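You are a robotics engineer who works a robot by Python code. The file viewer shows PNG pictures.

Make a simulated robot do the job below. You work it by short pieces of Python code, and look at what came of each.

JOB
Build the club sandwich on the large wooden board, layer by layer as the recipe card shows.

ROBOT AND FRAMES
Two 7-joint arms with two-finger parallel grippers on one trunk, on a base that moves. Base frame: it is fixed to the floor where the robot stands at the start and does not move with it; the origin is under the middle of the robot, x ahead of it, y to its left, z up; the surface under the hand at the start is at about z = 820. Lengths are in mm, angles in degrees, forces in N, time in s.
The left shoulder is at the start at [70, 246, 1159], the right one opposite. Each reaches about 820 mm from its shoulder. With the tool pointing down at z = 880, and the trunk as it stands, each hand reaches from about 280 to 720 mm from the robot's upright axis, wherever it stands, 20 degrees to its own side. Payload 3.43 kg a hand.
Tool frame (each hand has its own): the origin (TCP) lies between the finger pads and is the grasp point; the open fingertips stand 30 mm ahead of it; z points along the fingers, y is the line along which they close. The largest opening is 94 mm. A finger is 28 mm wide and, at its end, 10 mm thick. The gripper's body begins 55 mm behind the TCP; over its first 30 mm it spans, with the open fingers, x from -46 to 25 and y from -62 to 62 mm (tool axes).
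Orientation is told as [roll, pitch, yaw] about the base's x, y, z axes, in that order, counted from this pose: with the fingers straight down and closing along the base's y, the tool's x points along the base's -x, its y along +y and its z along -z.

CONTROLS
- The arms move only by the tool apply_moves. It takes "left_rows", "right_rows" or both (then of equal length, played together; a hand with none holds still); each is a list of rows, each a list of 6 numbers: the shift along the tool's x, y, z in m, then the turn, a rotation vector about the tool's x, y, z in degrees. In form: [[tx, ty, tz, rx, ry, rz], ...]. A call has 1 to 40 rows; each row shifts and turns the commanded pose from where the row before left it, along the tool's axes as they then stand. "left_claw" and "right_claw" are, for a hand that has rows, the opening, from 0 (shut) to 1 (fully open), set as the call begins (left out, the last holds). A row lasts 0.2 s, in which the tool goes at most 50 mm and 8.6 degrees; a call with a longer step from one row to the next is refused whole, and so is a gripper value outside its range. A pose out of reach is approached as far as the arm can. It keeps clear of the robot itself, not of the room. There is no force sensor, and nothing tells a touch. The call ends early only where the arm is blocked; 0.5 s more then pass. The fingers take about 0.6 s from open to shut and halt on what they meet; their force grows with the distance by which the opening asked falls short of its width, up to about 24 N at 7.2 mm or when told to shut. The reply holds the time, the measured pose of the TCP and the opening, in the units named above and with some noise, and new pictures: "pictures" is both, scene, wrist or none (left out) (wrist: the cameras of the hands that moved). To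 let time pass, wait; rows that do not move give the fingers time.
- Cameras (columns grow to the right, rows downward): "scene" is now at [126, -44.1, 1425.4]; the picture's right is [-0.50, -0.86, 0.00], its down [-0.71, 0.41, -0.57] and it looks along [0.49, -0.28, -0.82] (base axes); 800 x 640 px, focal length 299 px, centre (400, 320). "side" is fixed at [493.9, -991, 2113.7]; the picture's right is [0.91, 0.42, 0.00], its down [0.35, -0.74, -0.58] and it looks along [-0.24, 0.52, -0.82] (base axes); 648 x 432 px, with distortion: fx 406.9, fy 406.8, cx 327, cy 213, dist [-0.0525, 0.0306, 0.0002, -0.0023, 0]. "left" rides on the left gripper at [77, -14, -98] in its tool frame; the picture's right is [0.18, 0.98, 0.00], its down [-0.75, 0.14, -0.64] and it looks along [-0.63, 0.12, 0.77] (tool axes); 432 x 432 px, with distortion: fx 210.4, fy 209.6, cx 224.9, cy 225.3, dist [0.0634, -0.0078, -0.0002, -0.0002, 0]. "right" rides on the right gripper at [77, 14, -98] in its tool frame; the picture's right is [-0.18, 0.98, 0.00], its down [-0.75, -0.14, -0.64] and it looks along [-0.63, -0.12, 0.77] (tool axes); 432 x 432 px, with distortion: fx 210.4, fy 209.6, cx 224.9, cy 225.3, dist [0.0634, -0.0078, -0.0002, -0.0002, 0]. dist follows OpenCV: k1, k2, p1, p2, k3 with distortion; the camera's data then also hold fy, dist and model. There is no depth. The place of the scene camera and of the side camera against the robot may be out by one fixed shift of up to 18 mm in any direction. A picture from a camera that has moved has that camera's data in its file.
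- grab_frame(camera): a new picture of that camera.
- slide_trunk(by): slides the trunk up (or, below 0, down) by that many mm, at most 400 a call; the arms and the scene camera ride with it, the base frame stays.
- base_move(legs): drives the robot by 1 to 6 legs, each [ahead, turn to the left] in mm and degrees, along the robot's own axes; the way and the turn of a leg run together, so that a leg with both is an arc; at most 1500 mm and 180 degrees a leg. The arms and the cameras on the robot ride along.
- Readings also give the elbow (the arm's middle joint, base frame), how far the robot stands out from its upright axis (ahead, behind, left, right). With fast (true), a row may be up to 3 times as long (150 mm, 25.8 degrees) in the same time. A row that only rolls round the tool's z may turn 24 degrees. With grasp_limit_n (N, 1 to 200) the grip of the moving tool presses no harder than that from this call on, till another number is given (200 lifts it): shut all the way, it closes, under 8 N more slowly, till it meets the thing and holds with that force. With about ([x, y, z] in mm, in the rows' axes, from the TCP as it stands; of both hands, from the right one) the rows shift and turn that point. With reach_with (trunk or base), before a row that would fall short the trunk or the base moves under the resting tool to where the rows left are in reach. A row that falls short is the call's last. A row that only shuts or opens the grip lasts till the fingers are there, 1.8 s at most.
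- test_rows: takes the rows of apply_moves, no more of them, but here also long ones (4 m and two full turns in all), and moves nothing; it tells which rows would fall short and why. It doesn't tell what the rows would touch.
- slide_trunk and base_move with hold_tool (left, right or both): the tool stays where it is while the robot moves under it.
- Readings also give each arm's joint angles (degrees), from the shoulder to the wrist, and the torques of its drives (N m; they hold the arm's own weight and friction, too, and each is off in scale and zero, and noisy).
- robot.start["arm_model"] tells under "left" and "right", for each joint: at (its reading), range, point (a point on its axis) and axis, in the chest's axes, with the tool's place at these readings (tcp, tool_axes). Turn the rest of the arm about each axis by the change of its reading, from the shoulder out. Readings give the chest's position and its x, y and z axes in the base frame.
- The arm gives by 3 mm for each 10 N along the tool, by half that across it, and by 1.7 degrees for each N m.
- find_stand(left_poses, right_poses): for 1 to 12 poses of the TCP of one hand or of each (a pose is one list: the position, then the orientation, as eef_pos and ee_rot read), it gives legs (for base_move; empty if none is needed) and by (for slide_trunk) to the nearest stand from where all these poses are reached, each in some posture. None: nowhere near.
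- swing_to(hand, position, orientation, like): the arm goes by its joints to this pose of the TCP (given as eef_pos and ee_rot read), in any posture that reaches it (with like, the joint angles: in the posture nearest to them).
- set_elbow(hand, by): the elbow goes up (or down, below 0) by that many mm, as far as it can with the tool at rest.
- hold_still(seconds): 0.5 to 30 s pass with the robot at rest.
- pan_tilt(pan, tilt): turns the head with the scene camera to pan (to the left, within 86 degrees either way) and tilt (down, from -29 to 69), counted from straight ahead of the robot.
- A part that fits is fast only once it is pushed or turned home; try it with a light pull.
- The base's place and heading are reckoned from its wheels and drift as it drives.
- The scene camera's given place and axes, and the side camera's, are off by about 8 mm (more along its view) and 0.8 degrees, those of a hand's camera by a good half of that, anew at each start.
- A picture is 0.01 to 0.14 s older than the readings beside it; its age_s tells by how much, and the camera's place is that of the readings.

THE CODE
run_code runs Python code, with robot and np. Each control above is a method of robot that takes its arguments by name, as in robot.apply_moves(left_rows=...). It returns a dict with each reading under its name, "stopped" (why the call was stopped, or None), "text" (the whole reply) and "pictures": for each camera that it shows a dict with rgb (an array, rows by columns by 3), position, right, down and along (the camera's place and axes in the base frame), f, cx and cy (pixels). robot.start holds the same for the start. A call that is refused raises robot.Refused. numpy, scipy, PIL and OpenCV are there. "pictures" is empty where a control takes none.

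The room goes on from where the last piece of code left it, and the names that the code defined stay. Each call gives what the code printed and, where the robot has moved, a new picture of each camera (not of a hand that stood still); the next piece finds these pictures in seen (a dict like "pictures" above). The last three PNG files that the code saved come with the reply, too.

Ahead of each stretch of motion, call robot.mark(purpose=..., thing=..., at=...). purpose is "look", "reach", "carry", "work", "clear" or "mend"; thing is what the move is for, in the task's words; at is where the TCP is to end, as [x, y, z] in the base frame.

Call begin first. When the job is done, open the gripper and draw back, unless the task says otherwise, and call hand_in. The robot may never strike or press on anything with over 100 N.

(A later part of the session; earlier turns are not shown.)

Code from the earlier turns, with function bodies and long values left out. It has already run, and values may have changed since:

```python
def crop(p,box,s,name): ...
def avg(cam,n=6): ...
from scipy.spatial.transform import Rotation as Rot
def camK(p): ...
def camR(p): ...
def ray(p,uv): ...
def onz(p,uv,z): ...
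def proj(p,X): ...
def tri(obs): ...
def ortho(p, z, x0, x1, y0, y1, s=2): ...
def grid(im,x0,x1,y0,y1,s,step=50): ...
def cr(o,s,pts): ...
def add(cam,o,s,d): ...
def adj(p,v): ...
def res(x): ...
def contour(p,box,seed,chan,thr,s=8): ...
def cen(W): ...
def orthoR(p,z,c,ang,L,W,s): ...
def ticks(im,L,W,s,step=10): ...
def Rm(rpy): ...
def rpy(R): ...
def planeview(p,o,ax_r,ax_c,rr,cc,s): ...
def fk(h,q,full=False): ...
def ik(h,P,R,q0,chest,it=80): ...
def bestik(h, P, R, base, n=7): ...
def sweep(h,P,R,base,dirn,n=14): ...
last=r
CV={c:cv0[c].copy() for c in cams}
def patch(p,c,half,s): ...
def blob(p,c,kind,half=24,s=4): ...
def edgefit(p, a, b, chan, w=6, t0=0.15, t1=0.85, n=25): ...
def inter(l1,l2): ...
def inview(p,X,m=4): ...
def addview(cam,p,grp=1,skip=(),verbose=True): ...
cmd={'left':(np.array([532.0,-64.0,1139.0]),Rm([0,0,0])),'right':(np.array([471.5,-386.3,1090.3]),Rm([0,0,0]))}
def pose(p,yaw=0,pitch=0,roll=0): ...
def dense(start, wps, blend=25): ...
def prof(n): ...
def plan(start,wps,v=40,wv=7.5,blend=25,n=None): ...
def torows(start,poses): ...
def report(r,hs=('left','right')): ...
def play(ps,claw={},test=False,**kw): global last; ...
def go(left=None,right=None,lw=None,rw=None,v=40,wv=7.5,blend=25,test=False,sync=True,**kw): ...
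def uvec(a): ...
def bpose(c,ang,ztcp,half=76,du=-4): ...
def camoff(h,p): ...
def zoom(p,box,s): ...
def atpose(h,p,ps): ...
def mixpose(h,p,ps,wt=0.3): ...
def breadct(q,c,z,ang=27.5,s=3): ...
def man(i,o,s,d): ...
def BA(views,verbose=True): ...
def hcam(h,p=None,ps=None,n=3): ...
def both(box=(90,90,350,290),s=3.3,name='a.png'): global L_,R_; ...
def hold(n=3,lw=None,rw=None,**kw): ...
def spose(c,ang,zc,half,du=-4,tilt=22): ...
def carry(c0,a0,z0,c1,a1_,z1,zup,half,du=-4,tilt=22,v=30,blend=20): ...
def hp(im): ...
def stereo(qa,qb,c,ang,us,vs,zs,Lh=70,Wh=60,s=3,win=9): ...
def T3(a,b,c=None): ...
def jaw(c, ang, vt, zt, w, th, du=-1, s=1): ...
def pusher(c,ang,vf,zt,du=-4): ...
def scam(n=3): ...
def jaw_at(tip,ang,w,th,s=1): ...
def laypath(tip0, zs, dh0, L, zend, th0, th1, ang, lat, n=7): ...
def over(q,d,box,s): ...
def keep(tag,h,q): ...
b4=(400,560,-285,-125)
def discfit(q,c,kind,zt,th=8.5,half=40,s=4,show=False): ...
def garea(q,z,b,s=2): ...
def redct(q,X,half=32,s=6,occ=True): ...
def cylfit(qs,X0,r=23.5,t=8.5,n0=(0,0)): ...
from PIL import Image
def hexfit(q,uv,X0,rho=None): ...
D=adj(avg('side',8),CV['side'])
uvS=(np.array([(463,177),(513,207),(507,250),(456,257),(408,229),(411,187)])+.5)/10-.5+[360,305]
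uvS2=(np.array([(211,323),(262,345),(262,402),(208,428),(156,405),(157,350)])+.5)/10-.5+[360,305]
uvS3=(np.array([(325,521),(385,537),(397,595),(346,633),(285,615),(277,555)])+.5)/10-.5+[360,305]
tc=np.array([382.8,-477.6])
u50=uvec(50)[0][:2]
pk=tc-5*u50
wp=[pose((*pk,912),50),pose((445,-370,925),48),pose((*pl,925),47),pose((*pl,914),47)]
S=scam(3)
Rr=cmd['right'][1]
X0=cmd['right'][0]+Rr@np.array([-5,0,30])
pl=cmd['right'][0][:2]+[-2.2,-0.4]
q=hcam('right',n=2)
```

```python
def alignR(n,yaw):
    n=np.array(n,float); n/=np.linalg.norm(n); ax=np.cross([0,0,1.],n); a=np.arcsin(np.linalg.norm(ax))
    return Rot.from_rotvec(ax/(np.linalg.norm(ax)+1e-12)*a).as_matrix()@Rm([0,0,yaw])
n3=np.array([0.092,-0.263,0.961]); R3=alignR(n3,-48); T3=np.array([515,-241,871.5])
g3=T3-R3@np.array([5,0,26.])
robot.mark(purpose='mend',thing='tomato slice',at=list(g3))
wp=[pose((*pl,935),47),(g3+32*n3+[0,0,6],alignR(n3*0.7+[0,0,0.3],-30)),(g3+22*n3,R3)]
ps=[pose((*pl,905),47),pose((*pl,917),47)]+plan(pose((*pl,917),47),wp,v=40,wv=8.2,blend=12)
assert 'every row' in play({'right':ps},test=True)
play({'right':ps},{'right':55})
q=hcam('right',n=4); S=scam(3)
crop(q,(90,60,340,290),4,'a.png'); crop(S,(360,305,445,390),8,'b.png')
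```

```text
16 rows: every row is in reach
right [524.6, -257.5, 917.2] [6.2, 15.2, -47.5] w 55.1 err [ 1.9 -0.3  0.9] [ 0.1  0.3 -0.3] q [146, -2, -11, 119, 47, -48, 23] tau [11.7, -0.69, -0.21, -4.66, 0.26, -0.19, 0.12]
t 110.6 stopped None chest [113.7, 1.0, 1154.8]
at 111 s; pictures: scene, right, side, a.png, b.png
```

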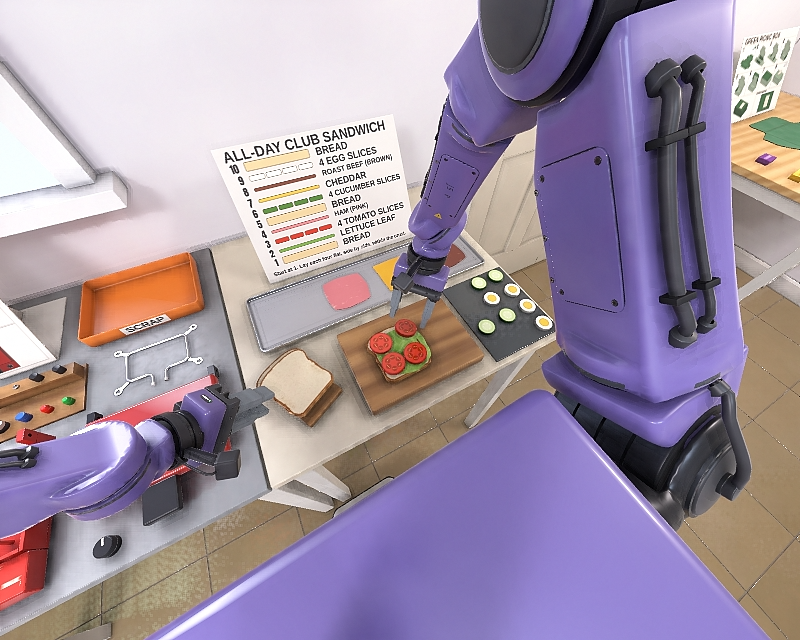

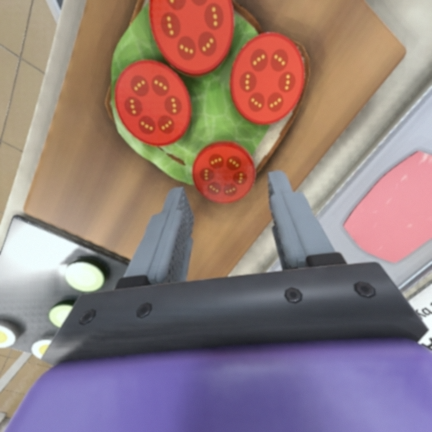

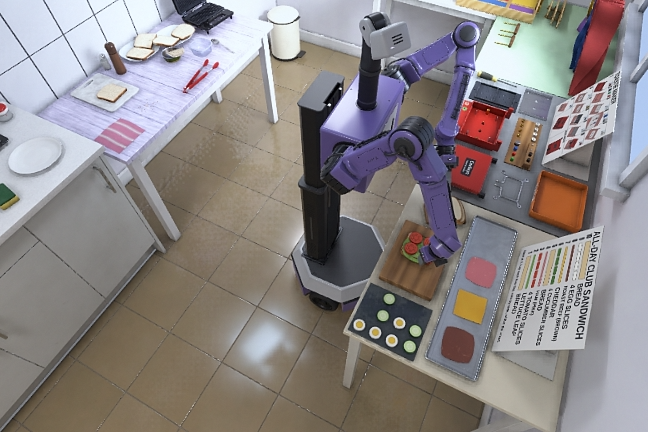

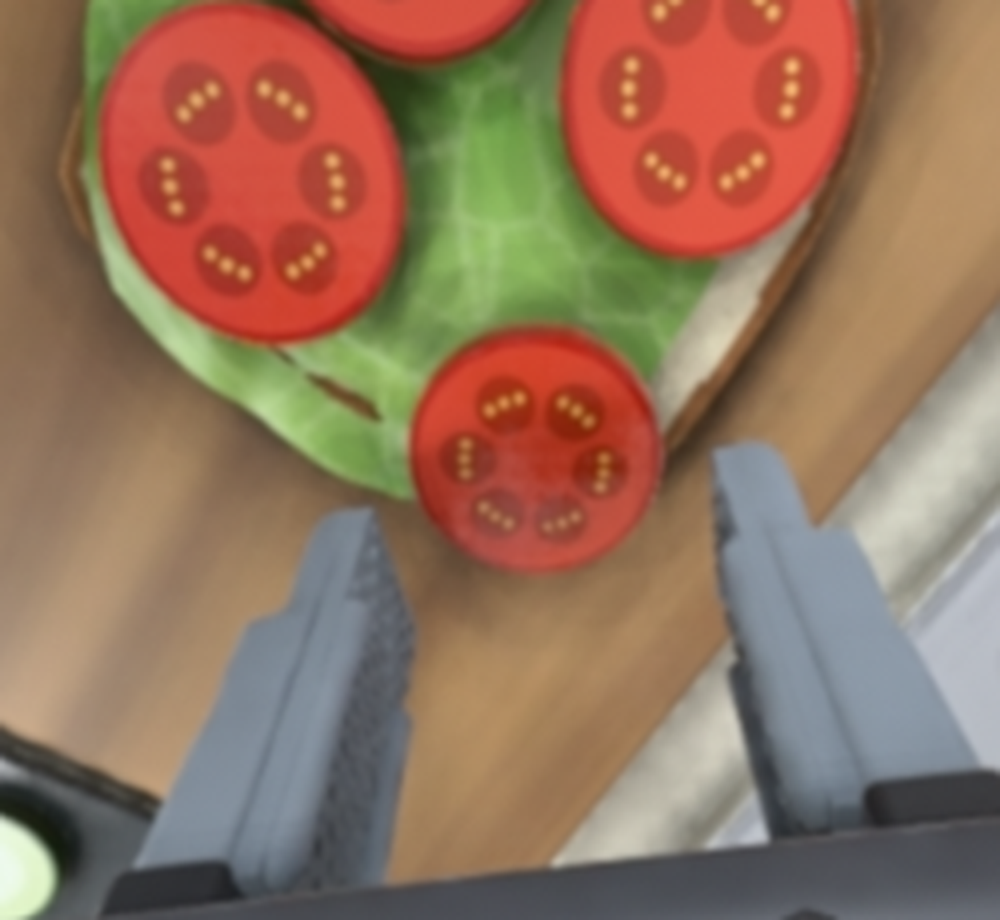

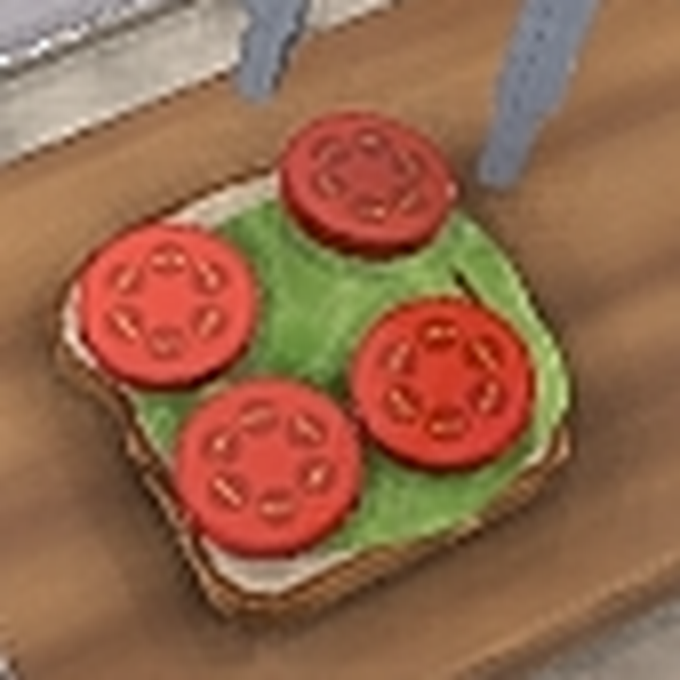

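```python
def px(P,s,o): return (np.array(P,float)+.5)/s-.5+o
np.set_printoptions(suppress=True)
print(hexfit(q,px([(505,405),(577,411),(603,471),(561,521),(496,516),(465,458)],4,[90,60]),(515,-241,871),12.95))
print(hexfit(q,px([(198,102),(282,100),(337,183),(307,262),(227,264),(171,186)],4,[90,60]),(454,-226,871),12.95))
print(discfit(q,(507,-178),'t',869.5))
Image.fromarray(grid(ortho(q,861,*b4,5),*b4,5,step=20)).save('a.png')
```

```text
(array([ 512.27, -240.73,  870.69,   13.9 ,    6.59,  145.25]), array([ 0.114, -0.24 ,  0.964]), np.float64(0.13))
(array([ 450.74, -225.62,  869.  ,   -4.95,   -0.31,  153.65]), array([-0.005,  0.086,  0.996]), np.float64(0.13))
(array([ 506.57555477, -176.43041056,   23.20139298]), np.float64(0.1381594935466719), 60)
at 111 s; pictures: a.png
```

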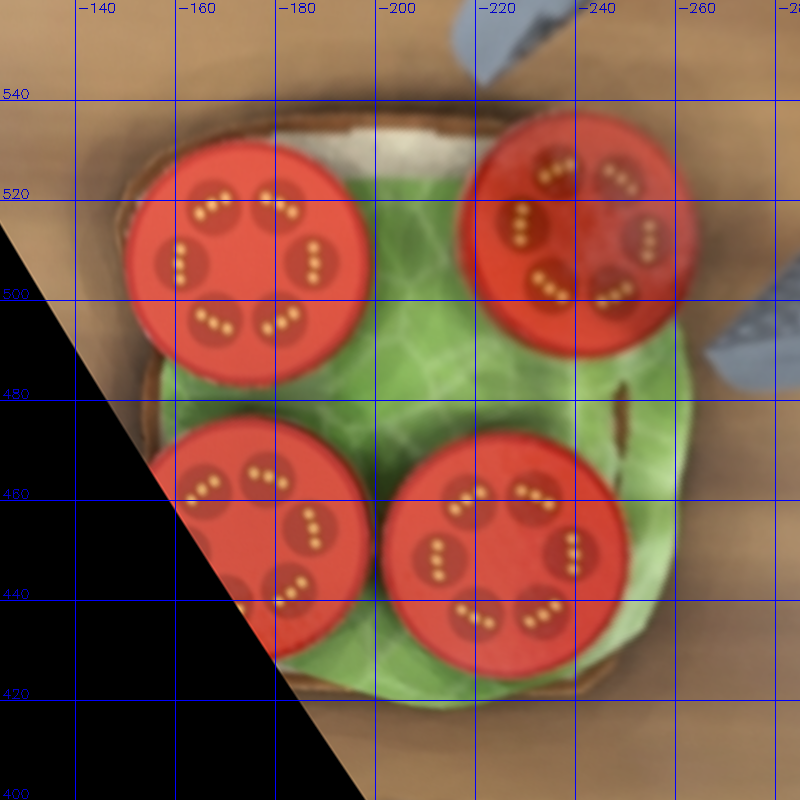

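```python
n3=np.array([0.108,-0.245,0.963]); R3=alignR(n3,-48); T3=np.array([513.3,-240.9,871.2])
g3=T3-R3@np.array([5,0,25.7])
go(right=[(g3,R3)],v=14)
play({'right':[cmd['right']]},{'right':0},grasp_limit_n=4)
assert 44<last['right_grip_width']<48
pl=np.array([507.5,-225.3])+5*uvec(-48)[0][:2]
robot.mark(purpose='mend',thing='tomato slice',at=[*pl,898])
go(right=[(g3+[0,0,16],R3),pose((*pl,918),-48)],v=14,wv=6,blend=10)
q=hcam('right',n=4); S=scam(4); D=adj(avg('side',6),CV['side'])
crop(q,(90,60,340,290),4,'a.png'); crop(S,(360,305,445,390),8,'b.png')
```

```text
right [520.0, -251.7, 894.9] [4.9, 14.9, -47.7] w 55.1 err [ 0.6 -0.9  0.2] [ 0.1  0.2 -0.3] q [143, -2, -10, 119, 47, -44, 22] tau [12.09, -0.73, -0.01, -3.86, 0.15, -0.03, 0.03]
t 111.5 stopped None chest [113.5, 1.0, 1154.8]
right [520.0, -251.5, 894.6] [4.9, 14.9, -47.7] w 45.6 err [ 0.6 -0.7 -0.1] [ 0.1  0.2 -0.3] q [143, -2, -10, 119, 47, -44, 22] tau [12.06, -1.75, 0.34, -3.96, 0.22, -0.05, 0.13]
t 112.4 stopped None chest [113.6, 1.1, 1154.8]
right [511.3, -229.4, 917.7] [-0.3, 0.3, -48.4] w 45.6 err [ 0.5 -0.4 -0.3] [ 0.   0.4 -0.4] q [152, -16, -3, 127, 42, -34, 32] tau [10.99, 1.55, -0.97, -4.01, 0.02, 0.09, 0.13]
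t 114.0 stopped None chest [113.4, 1.1, 1154.0]
at 114 s; pictures: scene, right, side, a.png, b.png
```

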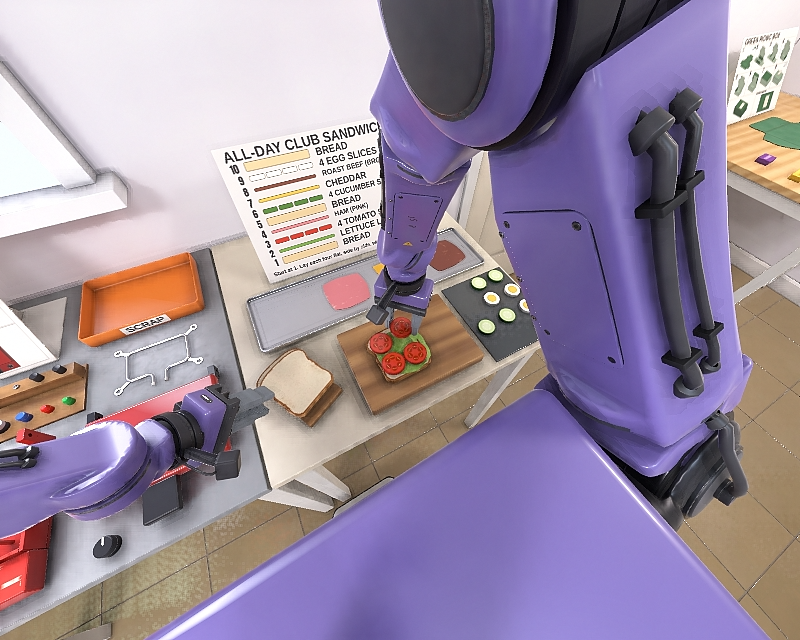

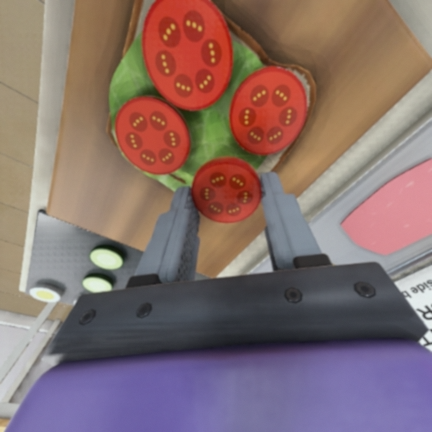

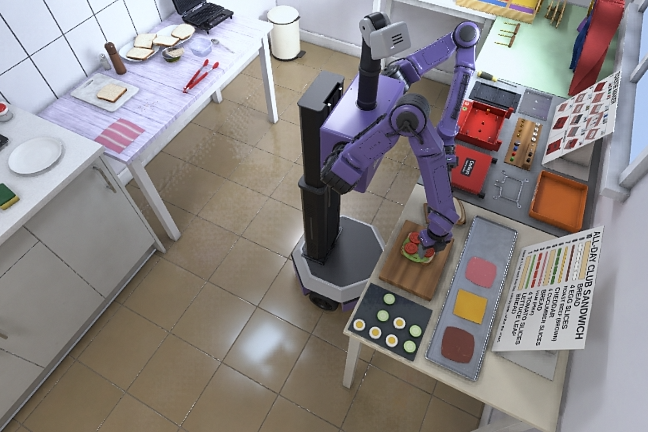

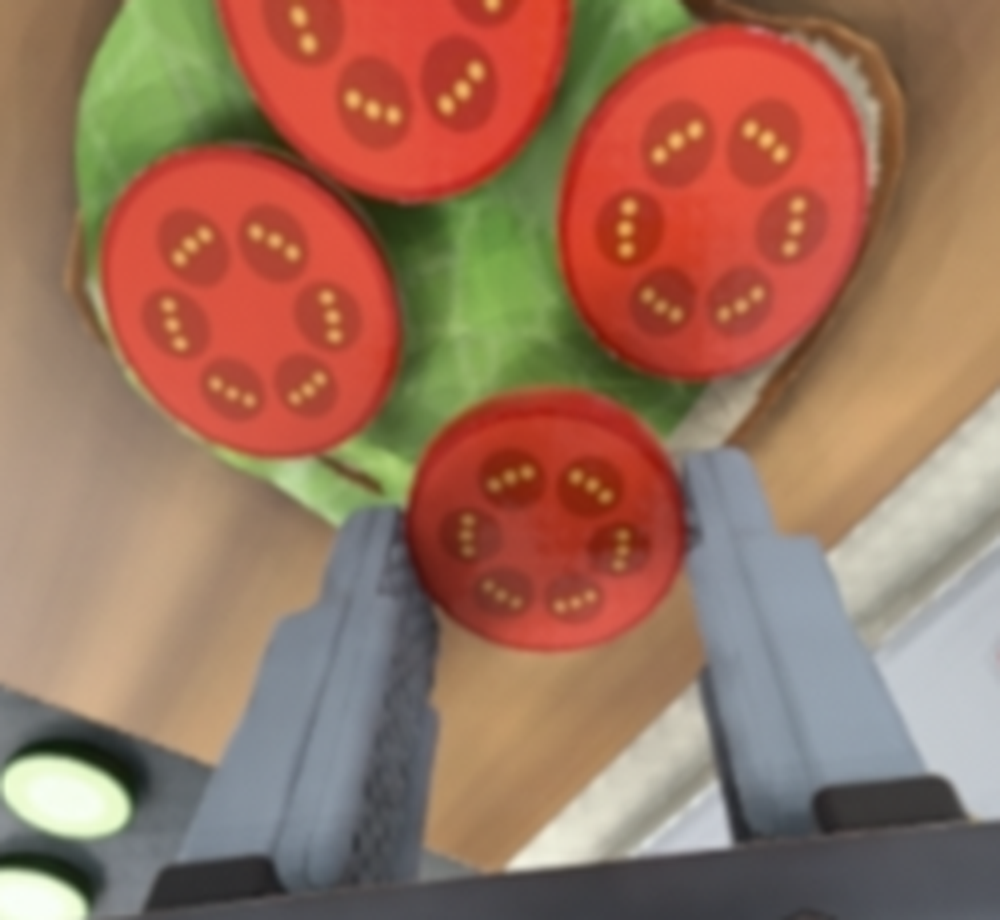

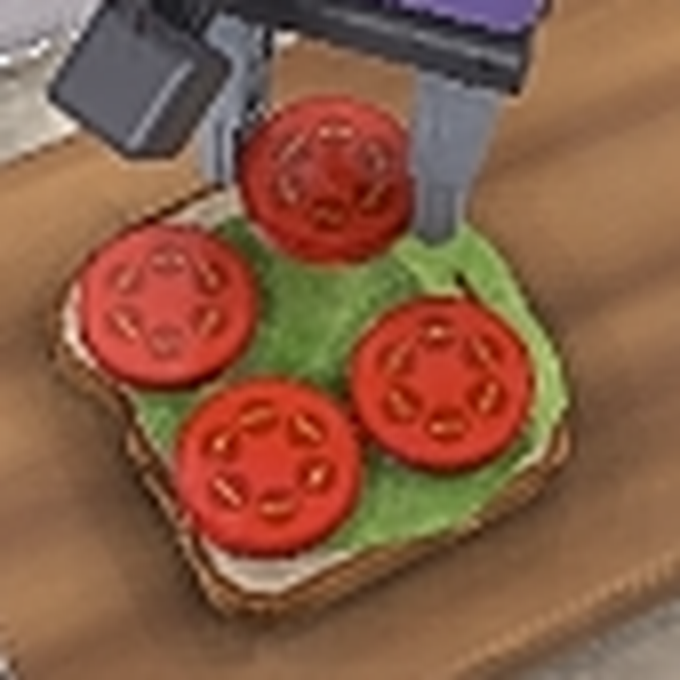

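```python
o=[90,60]
print(hexfit(q,px([(511,477),(591,485),(622,548),(575,601),(501,595),(467,535)],4,o),(507,-225,891),12.95))
print(hexfit(q,px([(678,143),(766,141),(795,225),(741,302),(661,303),(627,228)],4,o),(507,-177,870),12.95))
print(hexfit(q,px([(192,246),(274,242),(331,316),(307,387),(232,393),(173,324)],4,o),(454,-226,870),12.95))
crop(D,(395,225,445,275),16,'b.png')
```

```text
(array([ 507.38, -225.87,  893.09,   -1.28,   -1.11,  145.93]), array([-0.019,  0.022,  1.   ]), np.float64(0.12))
(array([ 507.81, -177.01,  868.25,    2.68,    1.89,  151.58]), array([ 0.033, -0.047,  0.998]), np.float64(0.12))
(array([ 451.67, -227.43,  869.17,   -6.48,   -1.95,  154.78]), array([-0.034,  0.113,  0.993]), np.float64(0.12))
at 114 s; pictures: b.png
```

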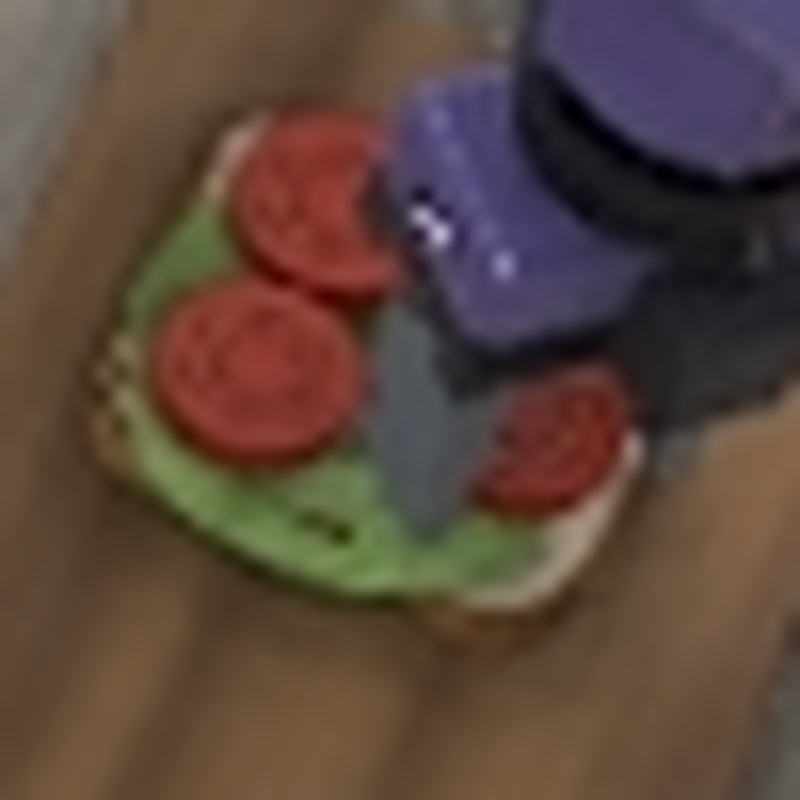

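```python
pl=cmd['right'][0][:2]+[-3.9,0.6]
go(right=[pose((pl[0],pl[1]+0.6,904),-48),pose((pl[0],pl[1]-0.4,898.3),-48)],v=9,blend=3)
q0=hcam('right',n=2); crop(q0,(90,60,340,290),4,'a.png')
play({'right':[cmd['right']]*2},{'right':51},grasp_limit_n=200)
q=hcam('right',n=3); crop(q,(90,60,340,290),4,'b.png')
```

```text
right [507.8, -228.3, 897.9] [-0.3, 0.4, -48.4] w 45.6 err [ 0.9  0.5 -0.4] [ 0.1  0.5 -0.4] q [149, -13, -2, 127, 37, -29, 33] tau [10.69, 1.75, -0.52, -4.13, 0.08, 0.14, 0.05]
t 115.2 stopped None chest [113.5, 0.6, 1153.8]
right [507.9, -228.2, 897.8] [-0.3, 0.4, -48.4] w 50.8 err [ 1.   0.6 -0.5] [ 0.1  0.5 -0.4] q [149, -13, -2, 127, 37, -29, 33] tau [10.88, 1.73, -0.55, -3.81, 0.08, 0.07, 0.1]
t 116.1 stopped None chest [113.5, 0.8, 1153.7]
at 116 s; pictures: scene, right, side, a.png, b.png
```

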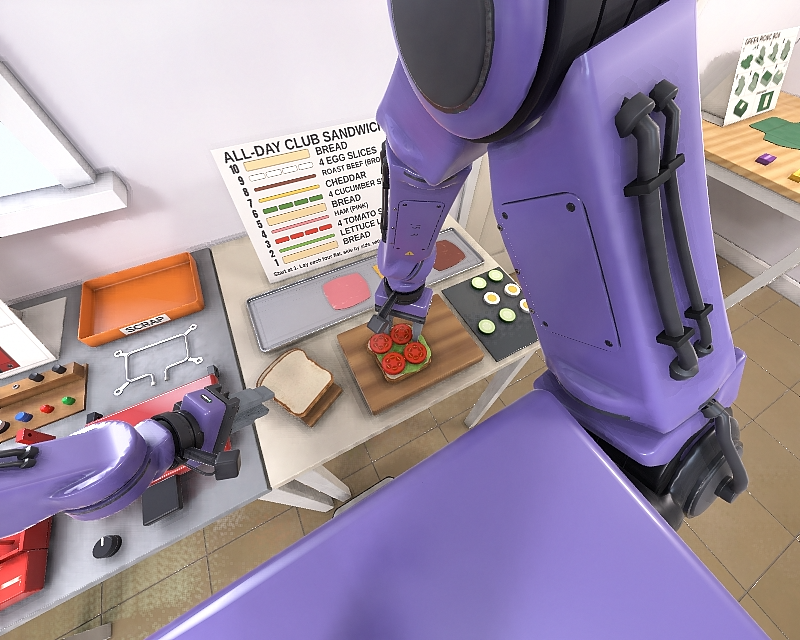

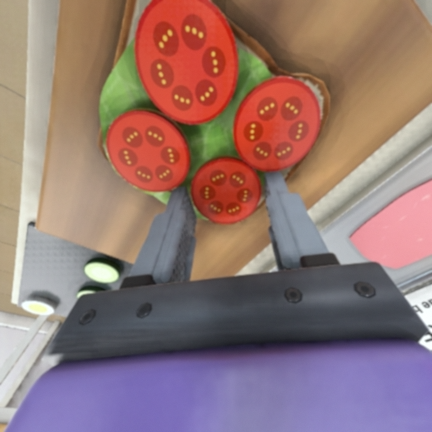

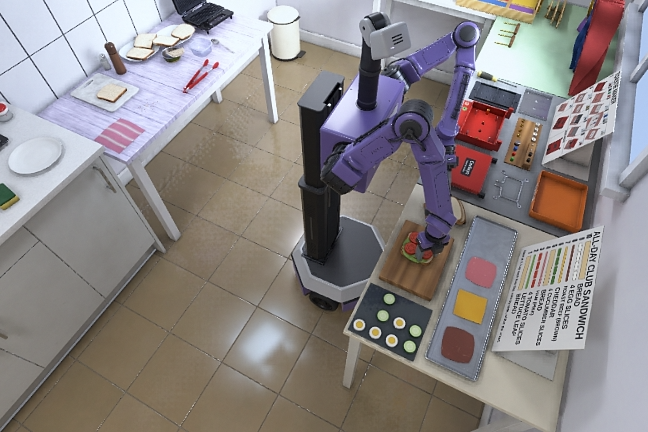

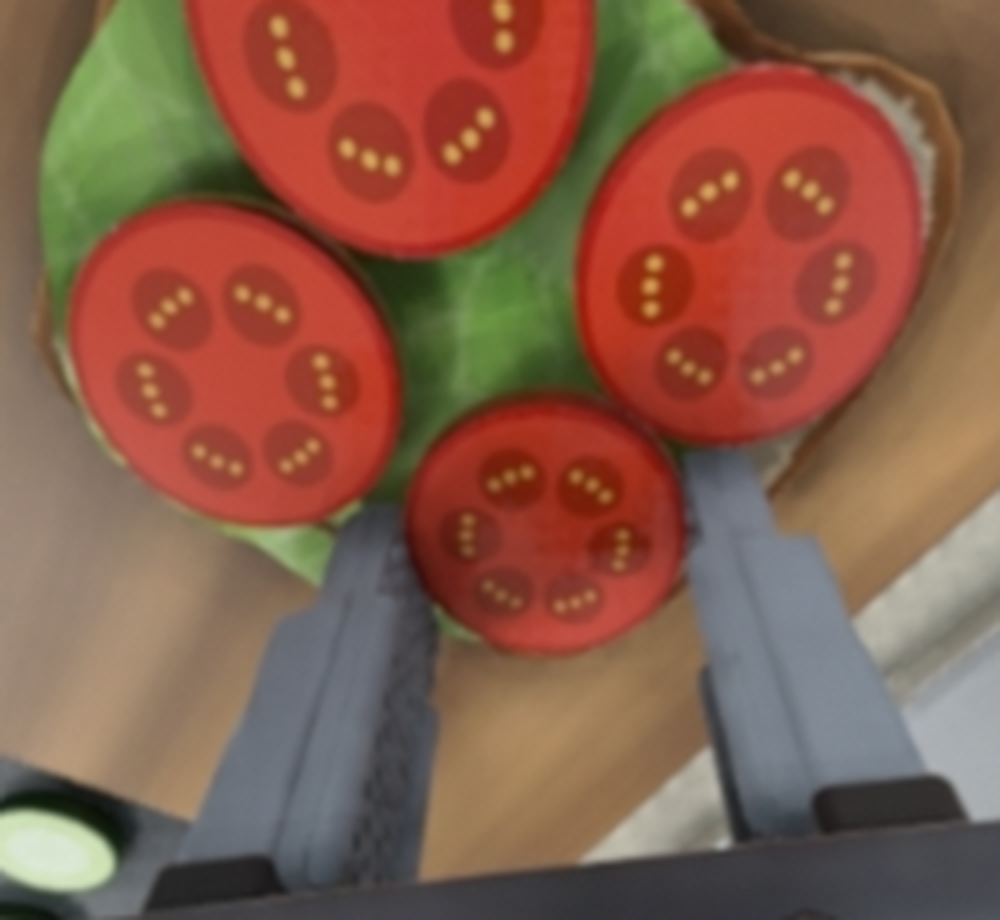

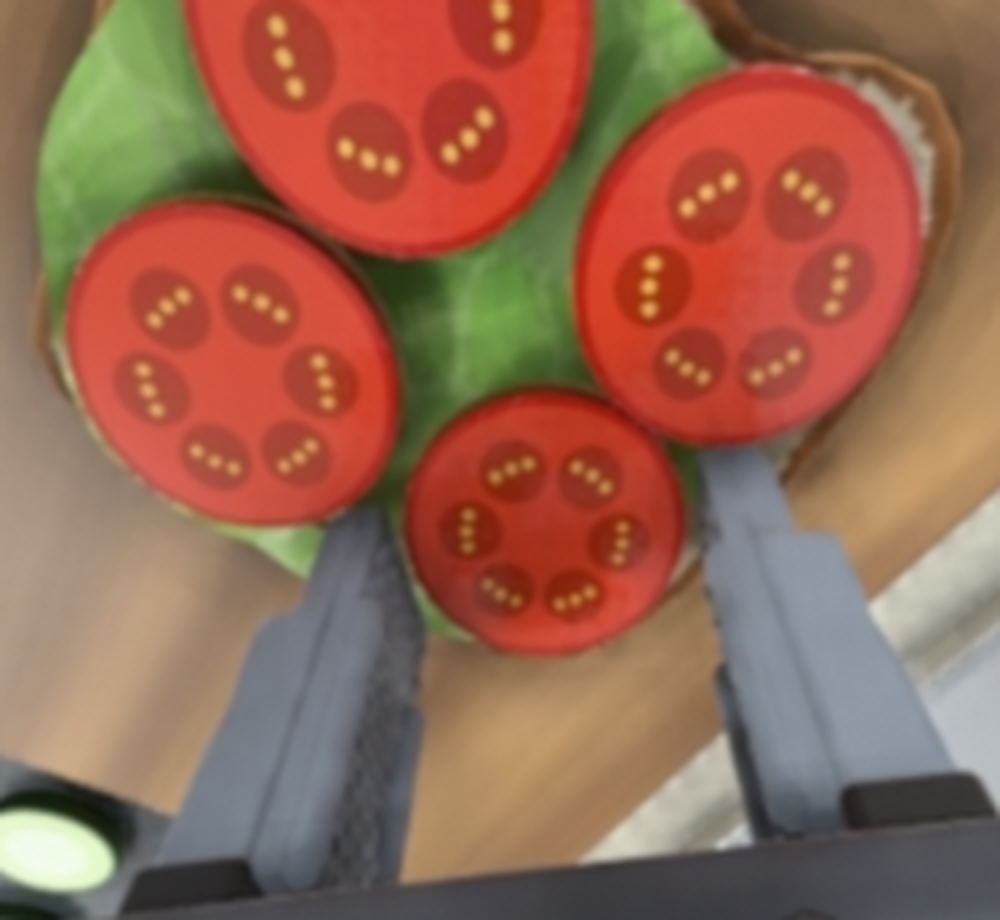

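```python
S=scam(6); D=adj(avg('side',6),CV['side'])
bt=(620,800,-560,-90)
A=grid(ortho(S,823.6,*bt,2.5),*bt,2.5,step=20); B=grid(ortho(D,823.6,*bt,2.5),*bt,2.5,step=20)
Image.fromarray(np.vstack([A,B])).save('a.png')
print(hexfit(q,px([(512,470),(591,476),(622,541),(576,599),(501,593),(467,530)],4,o),(504,-225,872),12.95))
```

```text
(array([ 503.21, -225.09,  872.7 ,   -6.8 ,   -1.9 ,  145.84]), array([-0.033,  0.118,  0.992]), np.float64(0.19))
at 116 s; pictures: a.png
```

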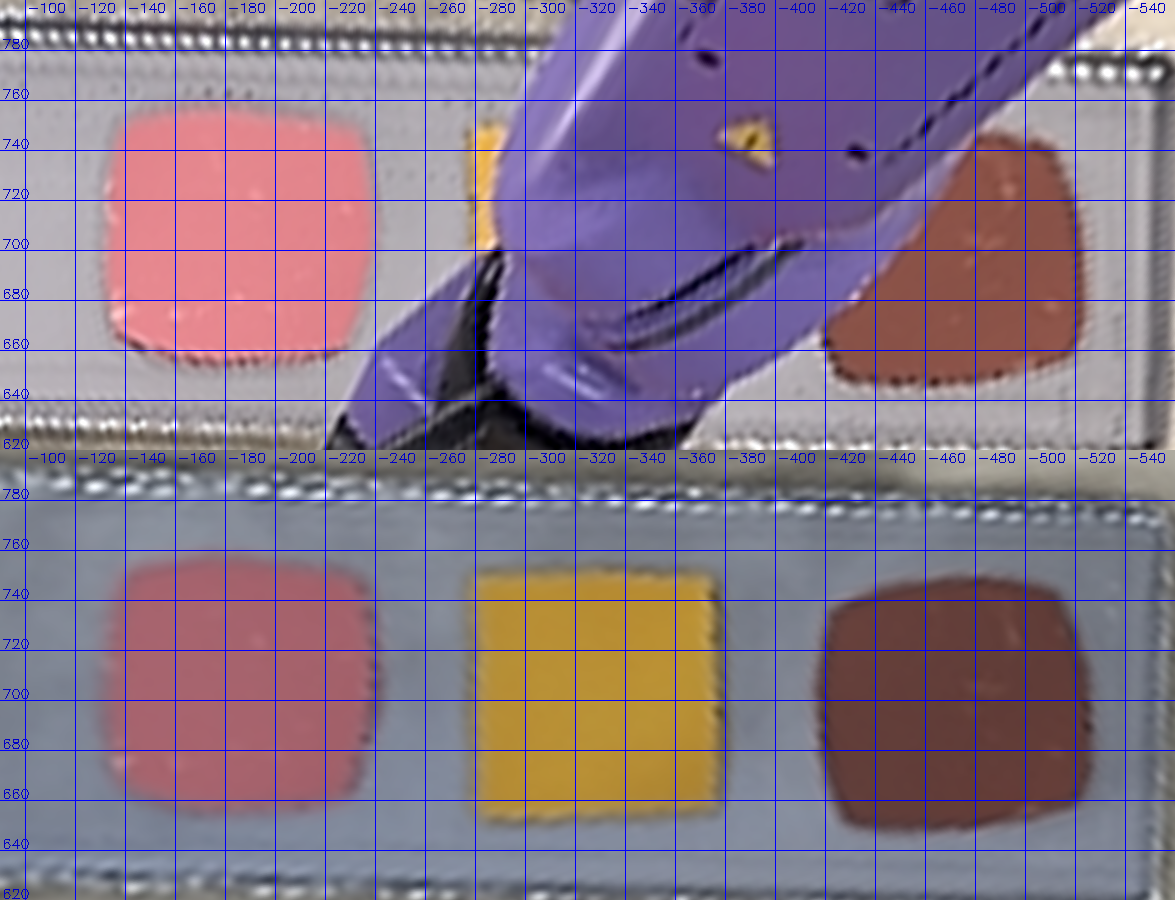

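```python
p0=cmd['right'][0]
robot.mark(purpose='clear',thing='tomato slice',at=[p0[0],p0[1],920])
play({'right':[pose((p0[0],p0[1],903),-48),pose((p0[0],p0[1],914),-48),pose((p0[0],p0[1],924),-48)]})
hc=np.array([706,-186.]); u,v=uvec(-4); ph=hc+32.5*v[:2]
robot.mark(purpose='reach',thing='ham',at=[*ph,854.4])
wp=[pose((600,-195,935),-25),pose((*ph,912),-4),pose((*ph,880),-4)]
assert 'every row' in go(right=wp,v=42,test=True)
go(right=wp,v=42,rw=28,blend=30)
q=hcam('right',n=4); S=scam(4)
bh=(630,780,-260,-110)
Image.fromarray(grid(ortho(q,823.6,*bh,5),*bh,5,step=20)).save('a.png'); crop(S,(360,305,445,390),8,'b.png')
```

```text
right [506.4, -229.0, 923.7] [-0.2, 0.3, -48.5] w 50.8 err [-0.5 -0.2 -0.3] [ 0.1  0.3 -0.5] q [154, -12, -1, 128, 34, -32, 38] tau [10.21, 1.96, -0.12, -4.81, 0.03, 0.03, 0.11]
t 117.2 stopped None chest [113.4, 0.7, 1153.9]
9 rows: every row is in reach
right [709.1, -154.6, 879.4] [0.2, 0.4, -4.2] w 28.1 err [ 0.8 -1.  -0.6] [ 0.2  0.4 -0.2] q [120, -11, 2, 72, 21, -56, 26] tau [17.71, 1.48, 0.05, -6.53, 0.01, 0.13, 0.06]
t 119.4 stopped None chest [113.4, 0.8, 1154.0]
at 119 s; pictures: scene, right, side, a.png, b.png
```

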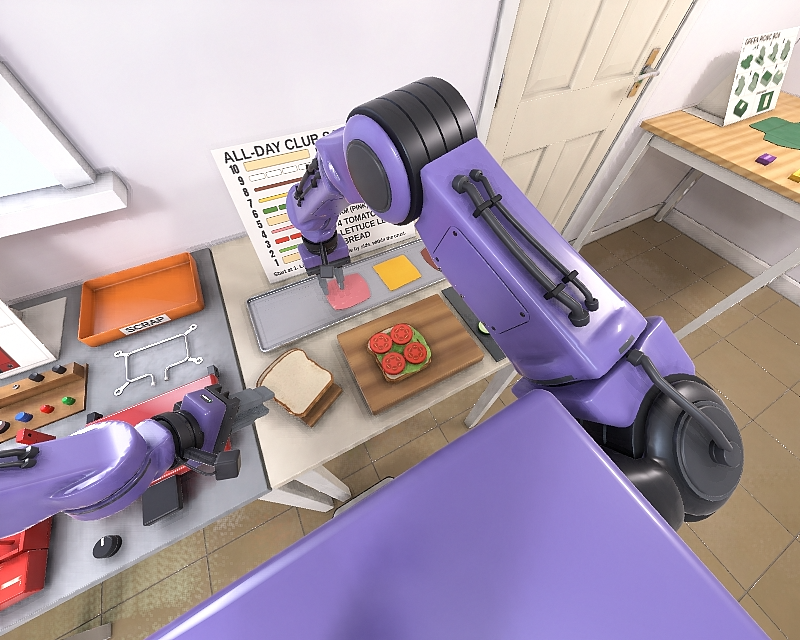

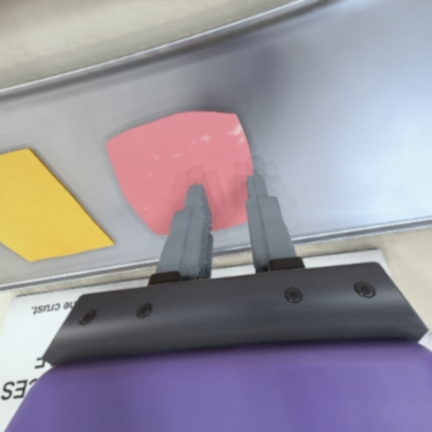

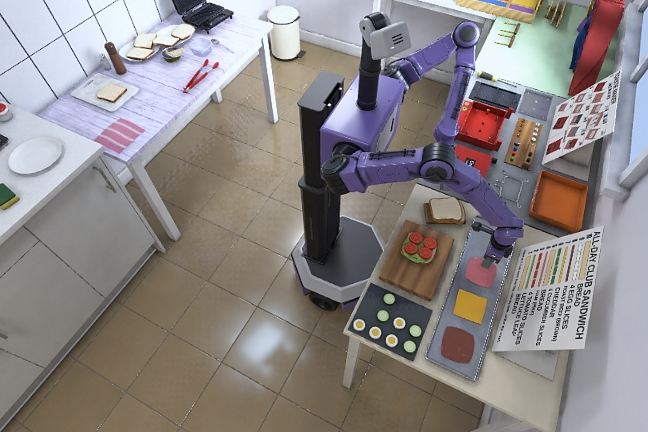

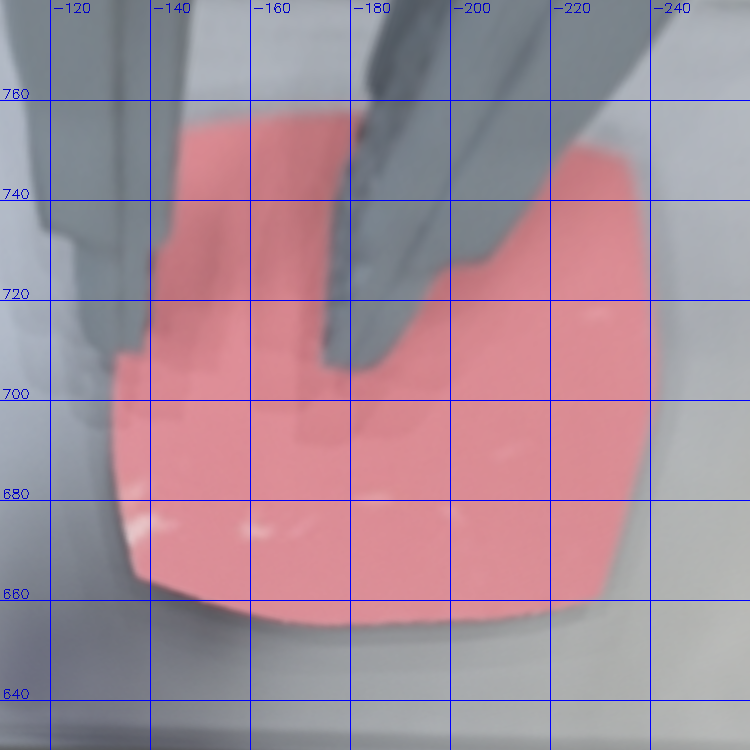

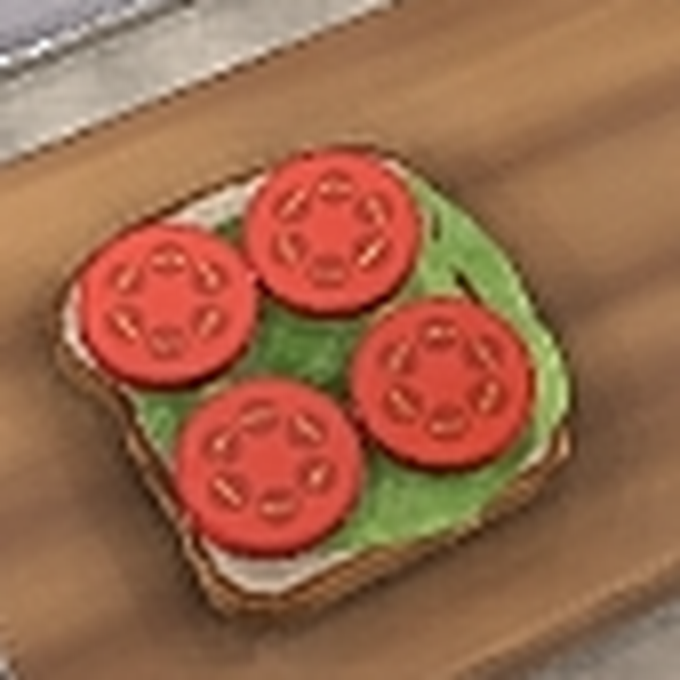

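```python
ph=np.array([707.6,-153.8])
go(right=[pose((*ph,854.6),-4)],v=13)
play({'right':[cmd['right']]},{'right':10},grasp_limit_n=10)
q=hcam('right',n=3); crop(q,(90,90,340,290),4,'a.png')
```

```text
right [710.2, -154.8, 855.9] [0.1, 0.1, -4.1] w 28.1 err [ 2.6 -1.   1.3] [ 0.1  0.1 -0.1] q [117, -12, 1, 70, 20, -54, 25] tau [14.75, 0.43, 0.36, -5.07, 0.04, -0.01, 0.07]
t 120.3 stopped None chest [112.8, 1.3, 1154.5]
right [709.0, -154.3, 856.3] [-0.1, 0.3, -4.0] w 8.8 err [ 1.4 -0.5  1.7] [-0.1  0.3  0. ] q [116, -12, 1, 70, 20, -54, 25] tau [13.95, 1.36, -0.06, -4.88, -0.07, -0.11, 0.13]
t 122.0 stopped None chest [112.8, 1.3, 1154.4]
at 122 s; pictures: scene, right, side, a.png
```

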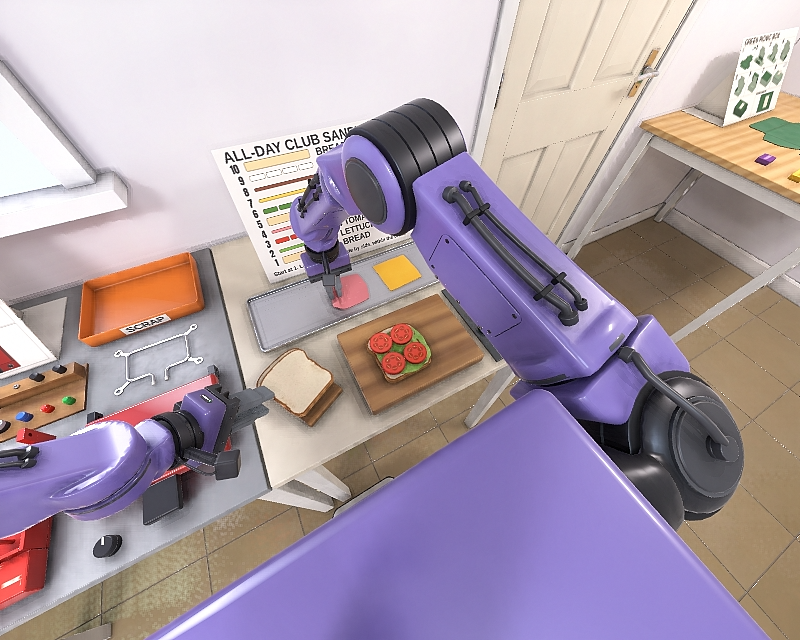

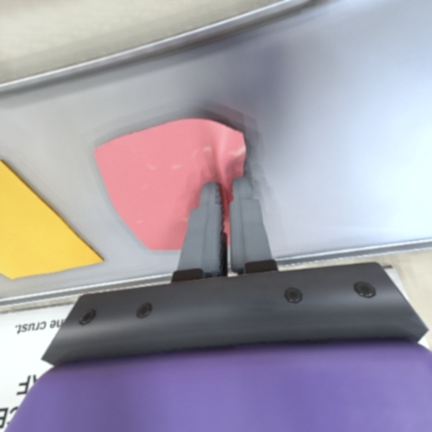

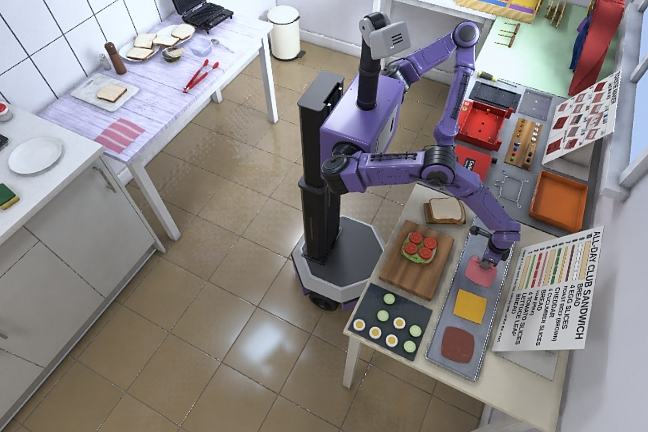

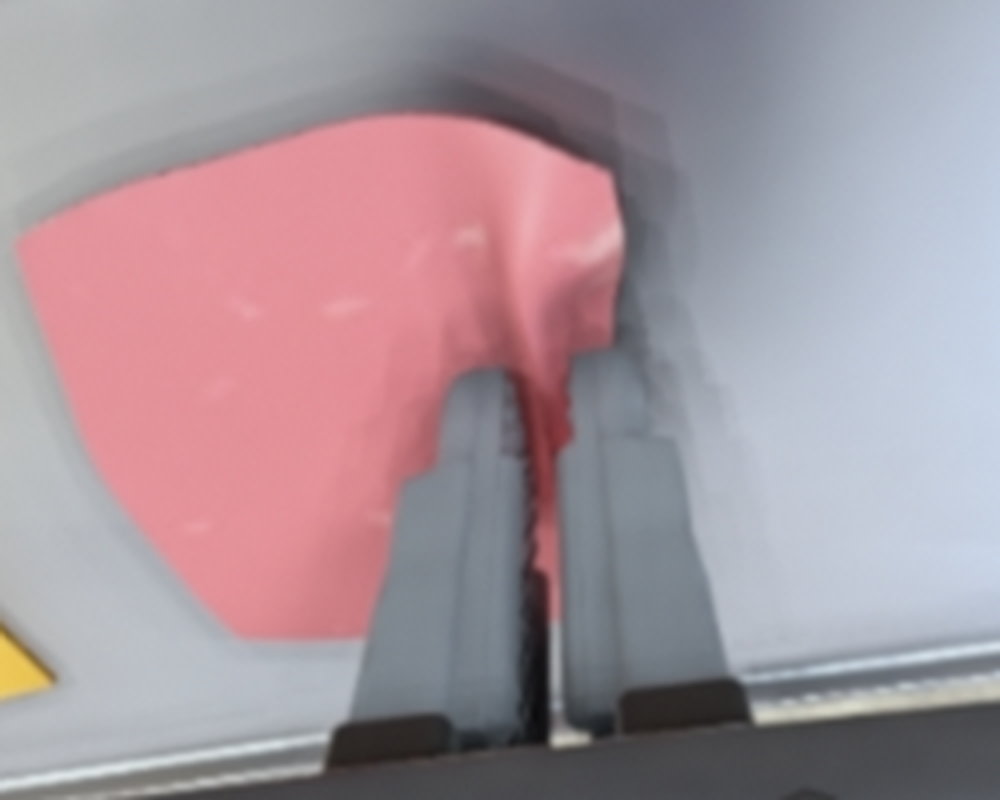

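```python
play({'right':[cmd['right']]},{'right':1.5},grasp_limit_n=5)
robot.mark(purpose='carry',thing='ham',at=[483,-166,908])
u,v=uvec(-4); p0=cmd['right'][0]
go(right=[pose(p0-4*v+[0,0,30],-4),pose(p0-25*v+[0,0,80],-4),pose(p0-35*v+[-15,0,112],-4)],v=26,blend=20)
q=hcam('right',n=3); S=scam(4); D=adj(avg('side',6),CV['side'])
crop(q,(90,90,340,290),4,'a.png'); crop(S,(290,210,400,330),7,'b.png'); crop(D,(450,220,530,300),10,'c.png')
```

```text
right [708.9, -154.5, 856.3] [-0.1, -0.1, -4.0] w 4.0 err [ 1.3 -0.7  1.7] [-0.1 -0.1 -0. ] q [117, -12, 1, 70, 20, -54, 25] tau [14.54, 1.56, -0.03, -4.4, -0.07, -0.08, 0.13]
t 122.6 stopped None chest [112.8, 1.4, 1154.4]
right [691.2, -189.3, 966.4] [-0.2, 0.2, -3.9] w 4.0 err [ 1.  -0.6 -0.2] [-0.2  0.2  0.1] q [135, -7, 2, 82, 21, -62, 24] tau [15.88, 1.28, 0.31, -7.23, 0.13, -0.02, 0.14]
t 124.6 stopped None chest [115.3, 1.4, 1156.4]
at 127 s; pictures: scene, right, side, a.png, b.png, c.png
```

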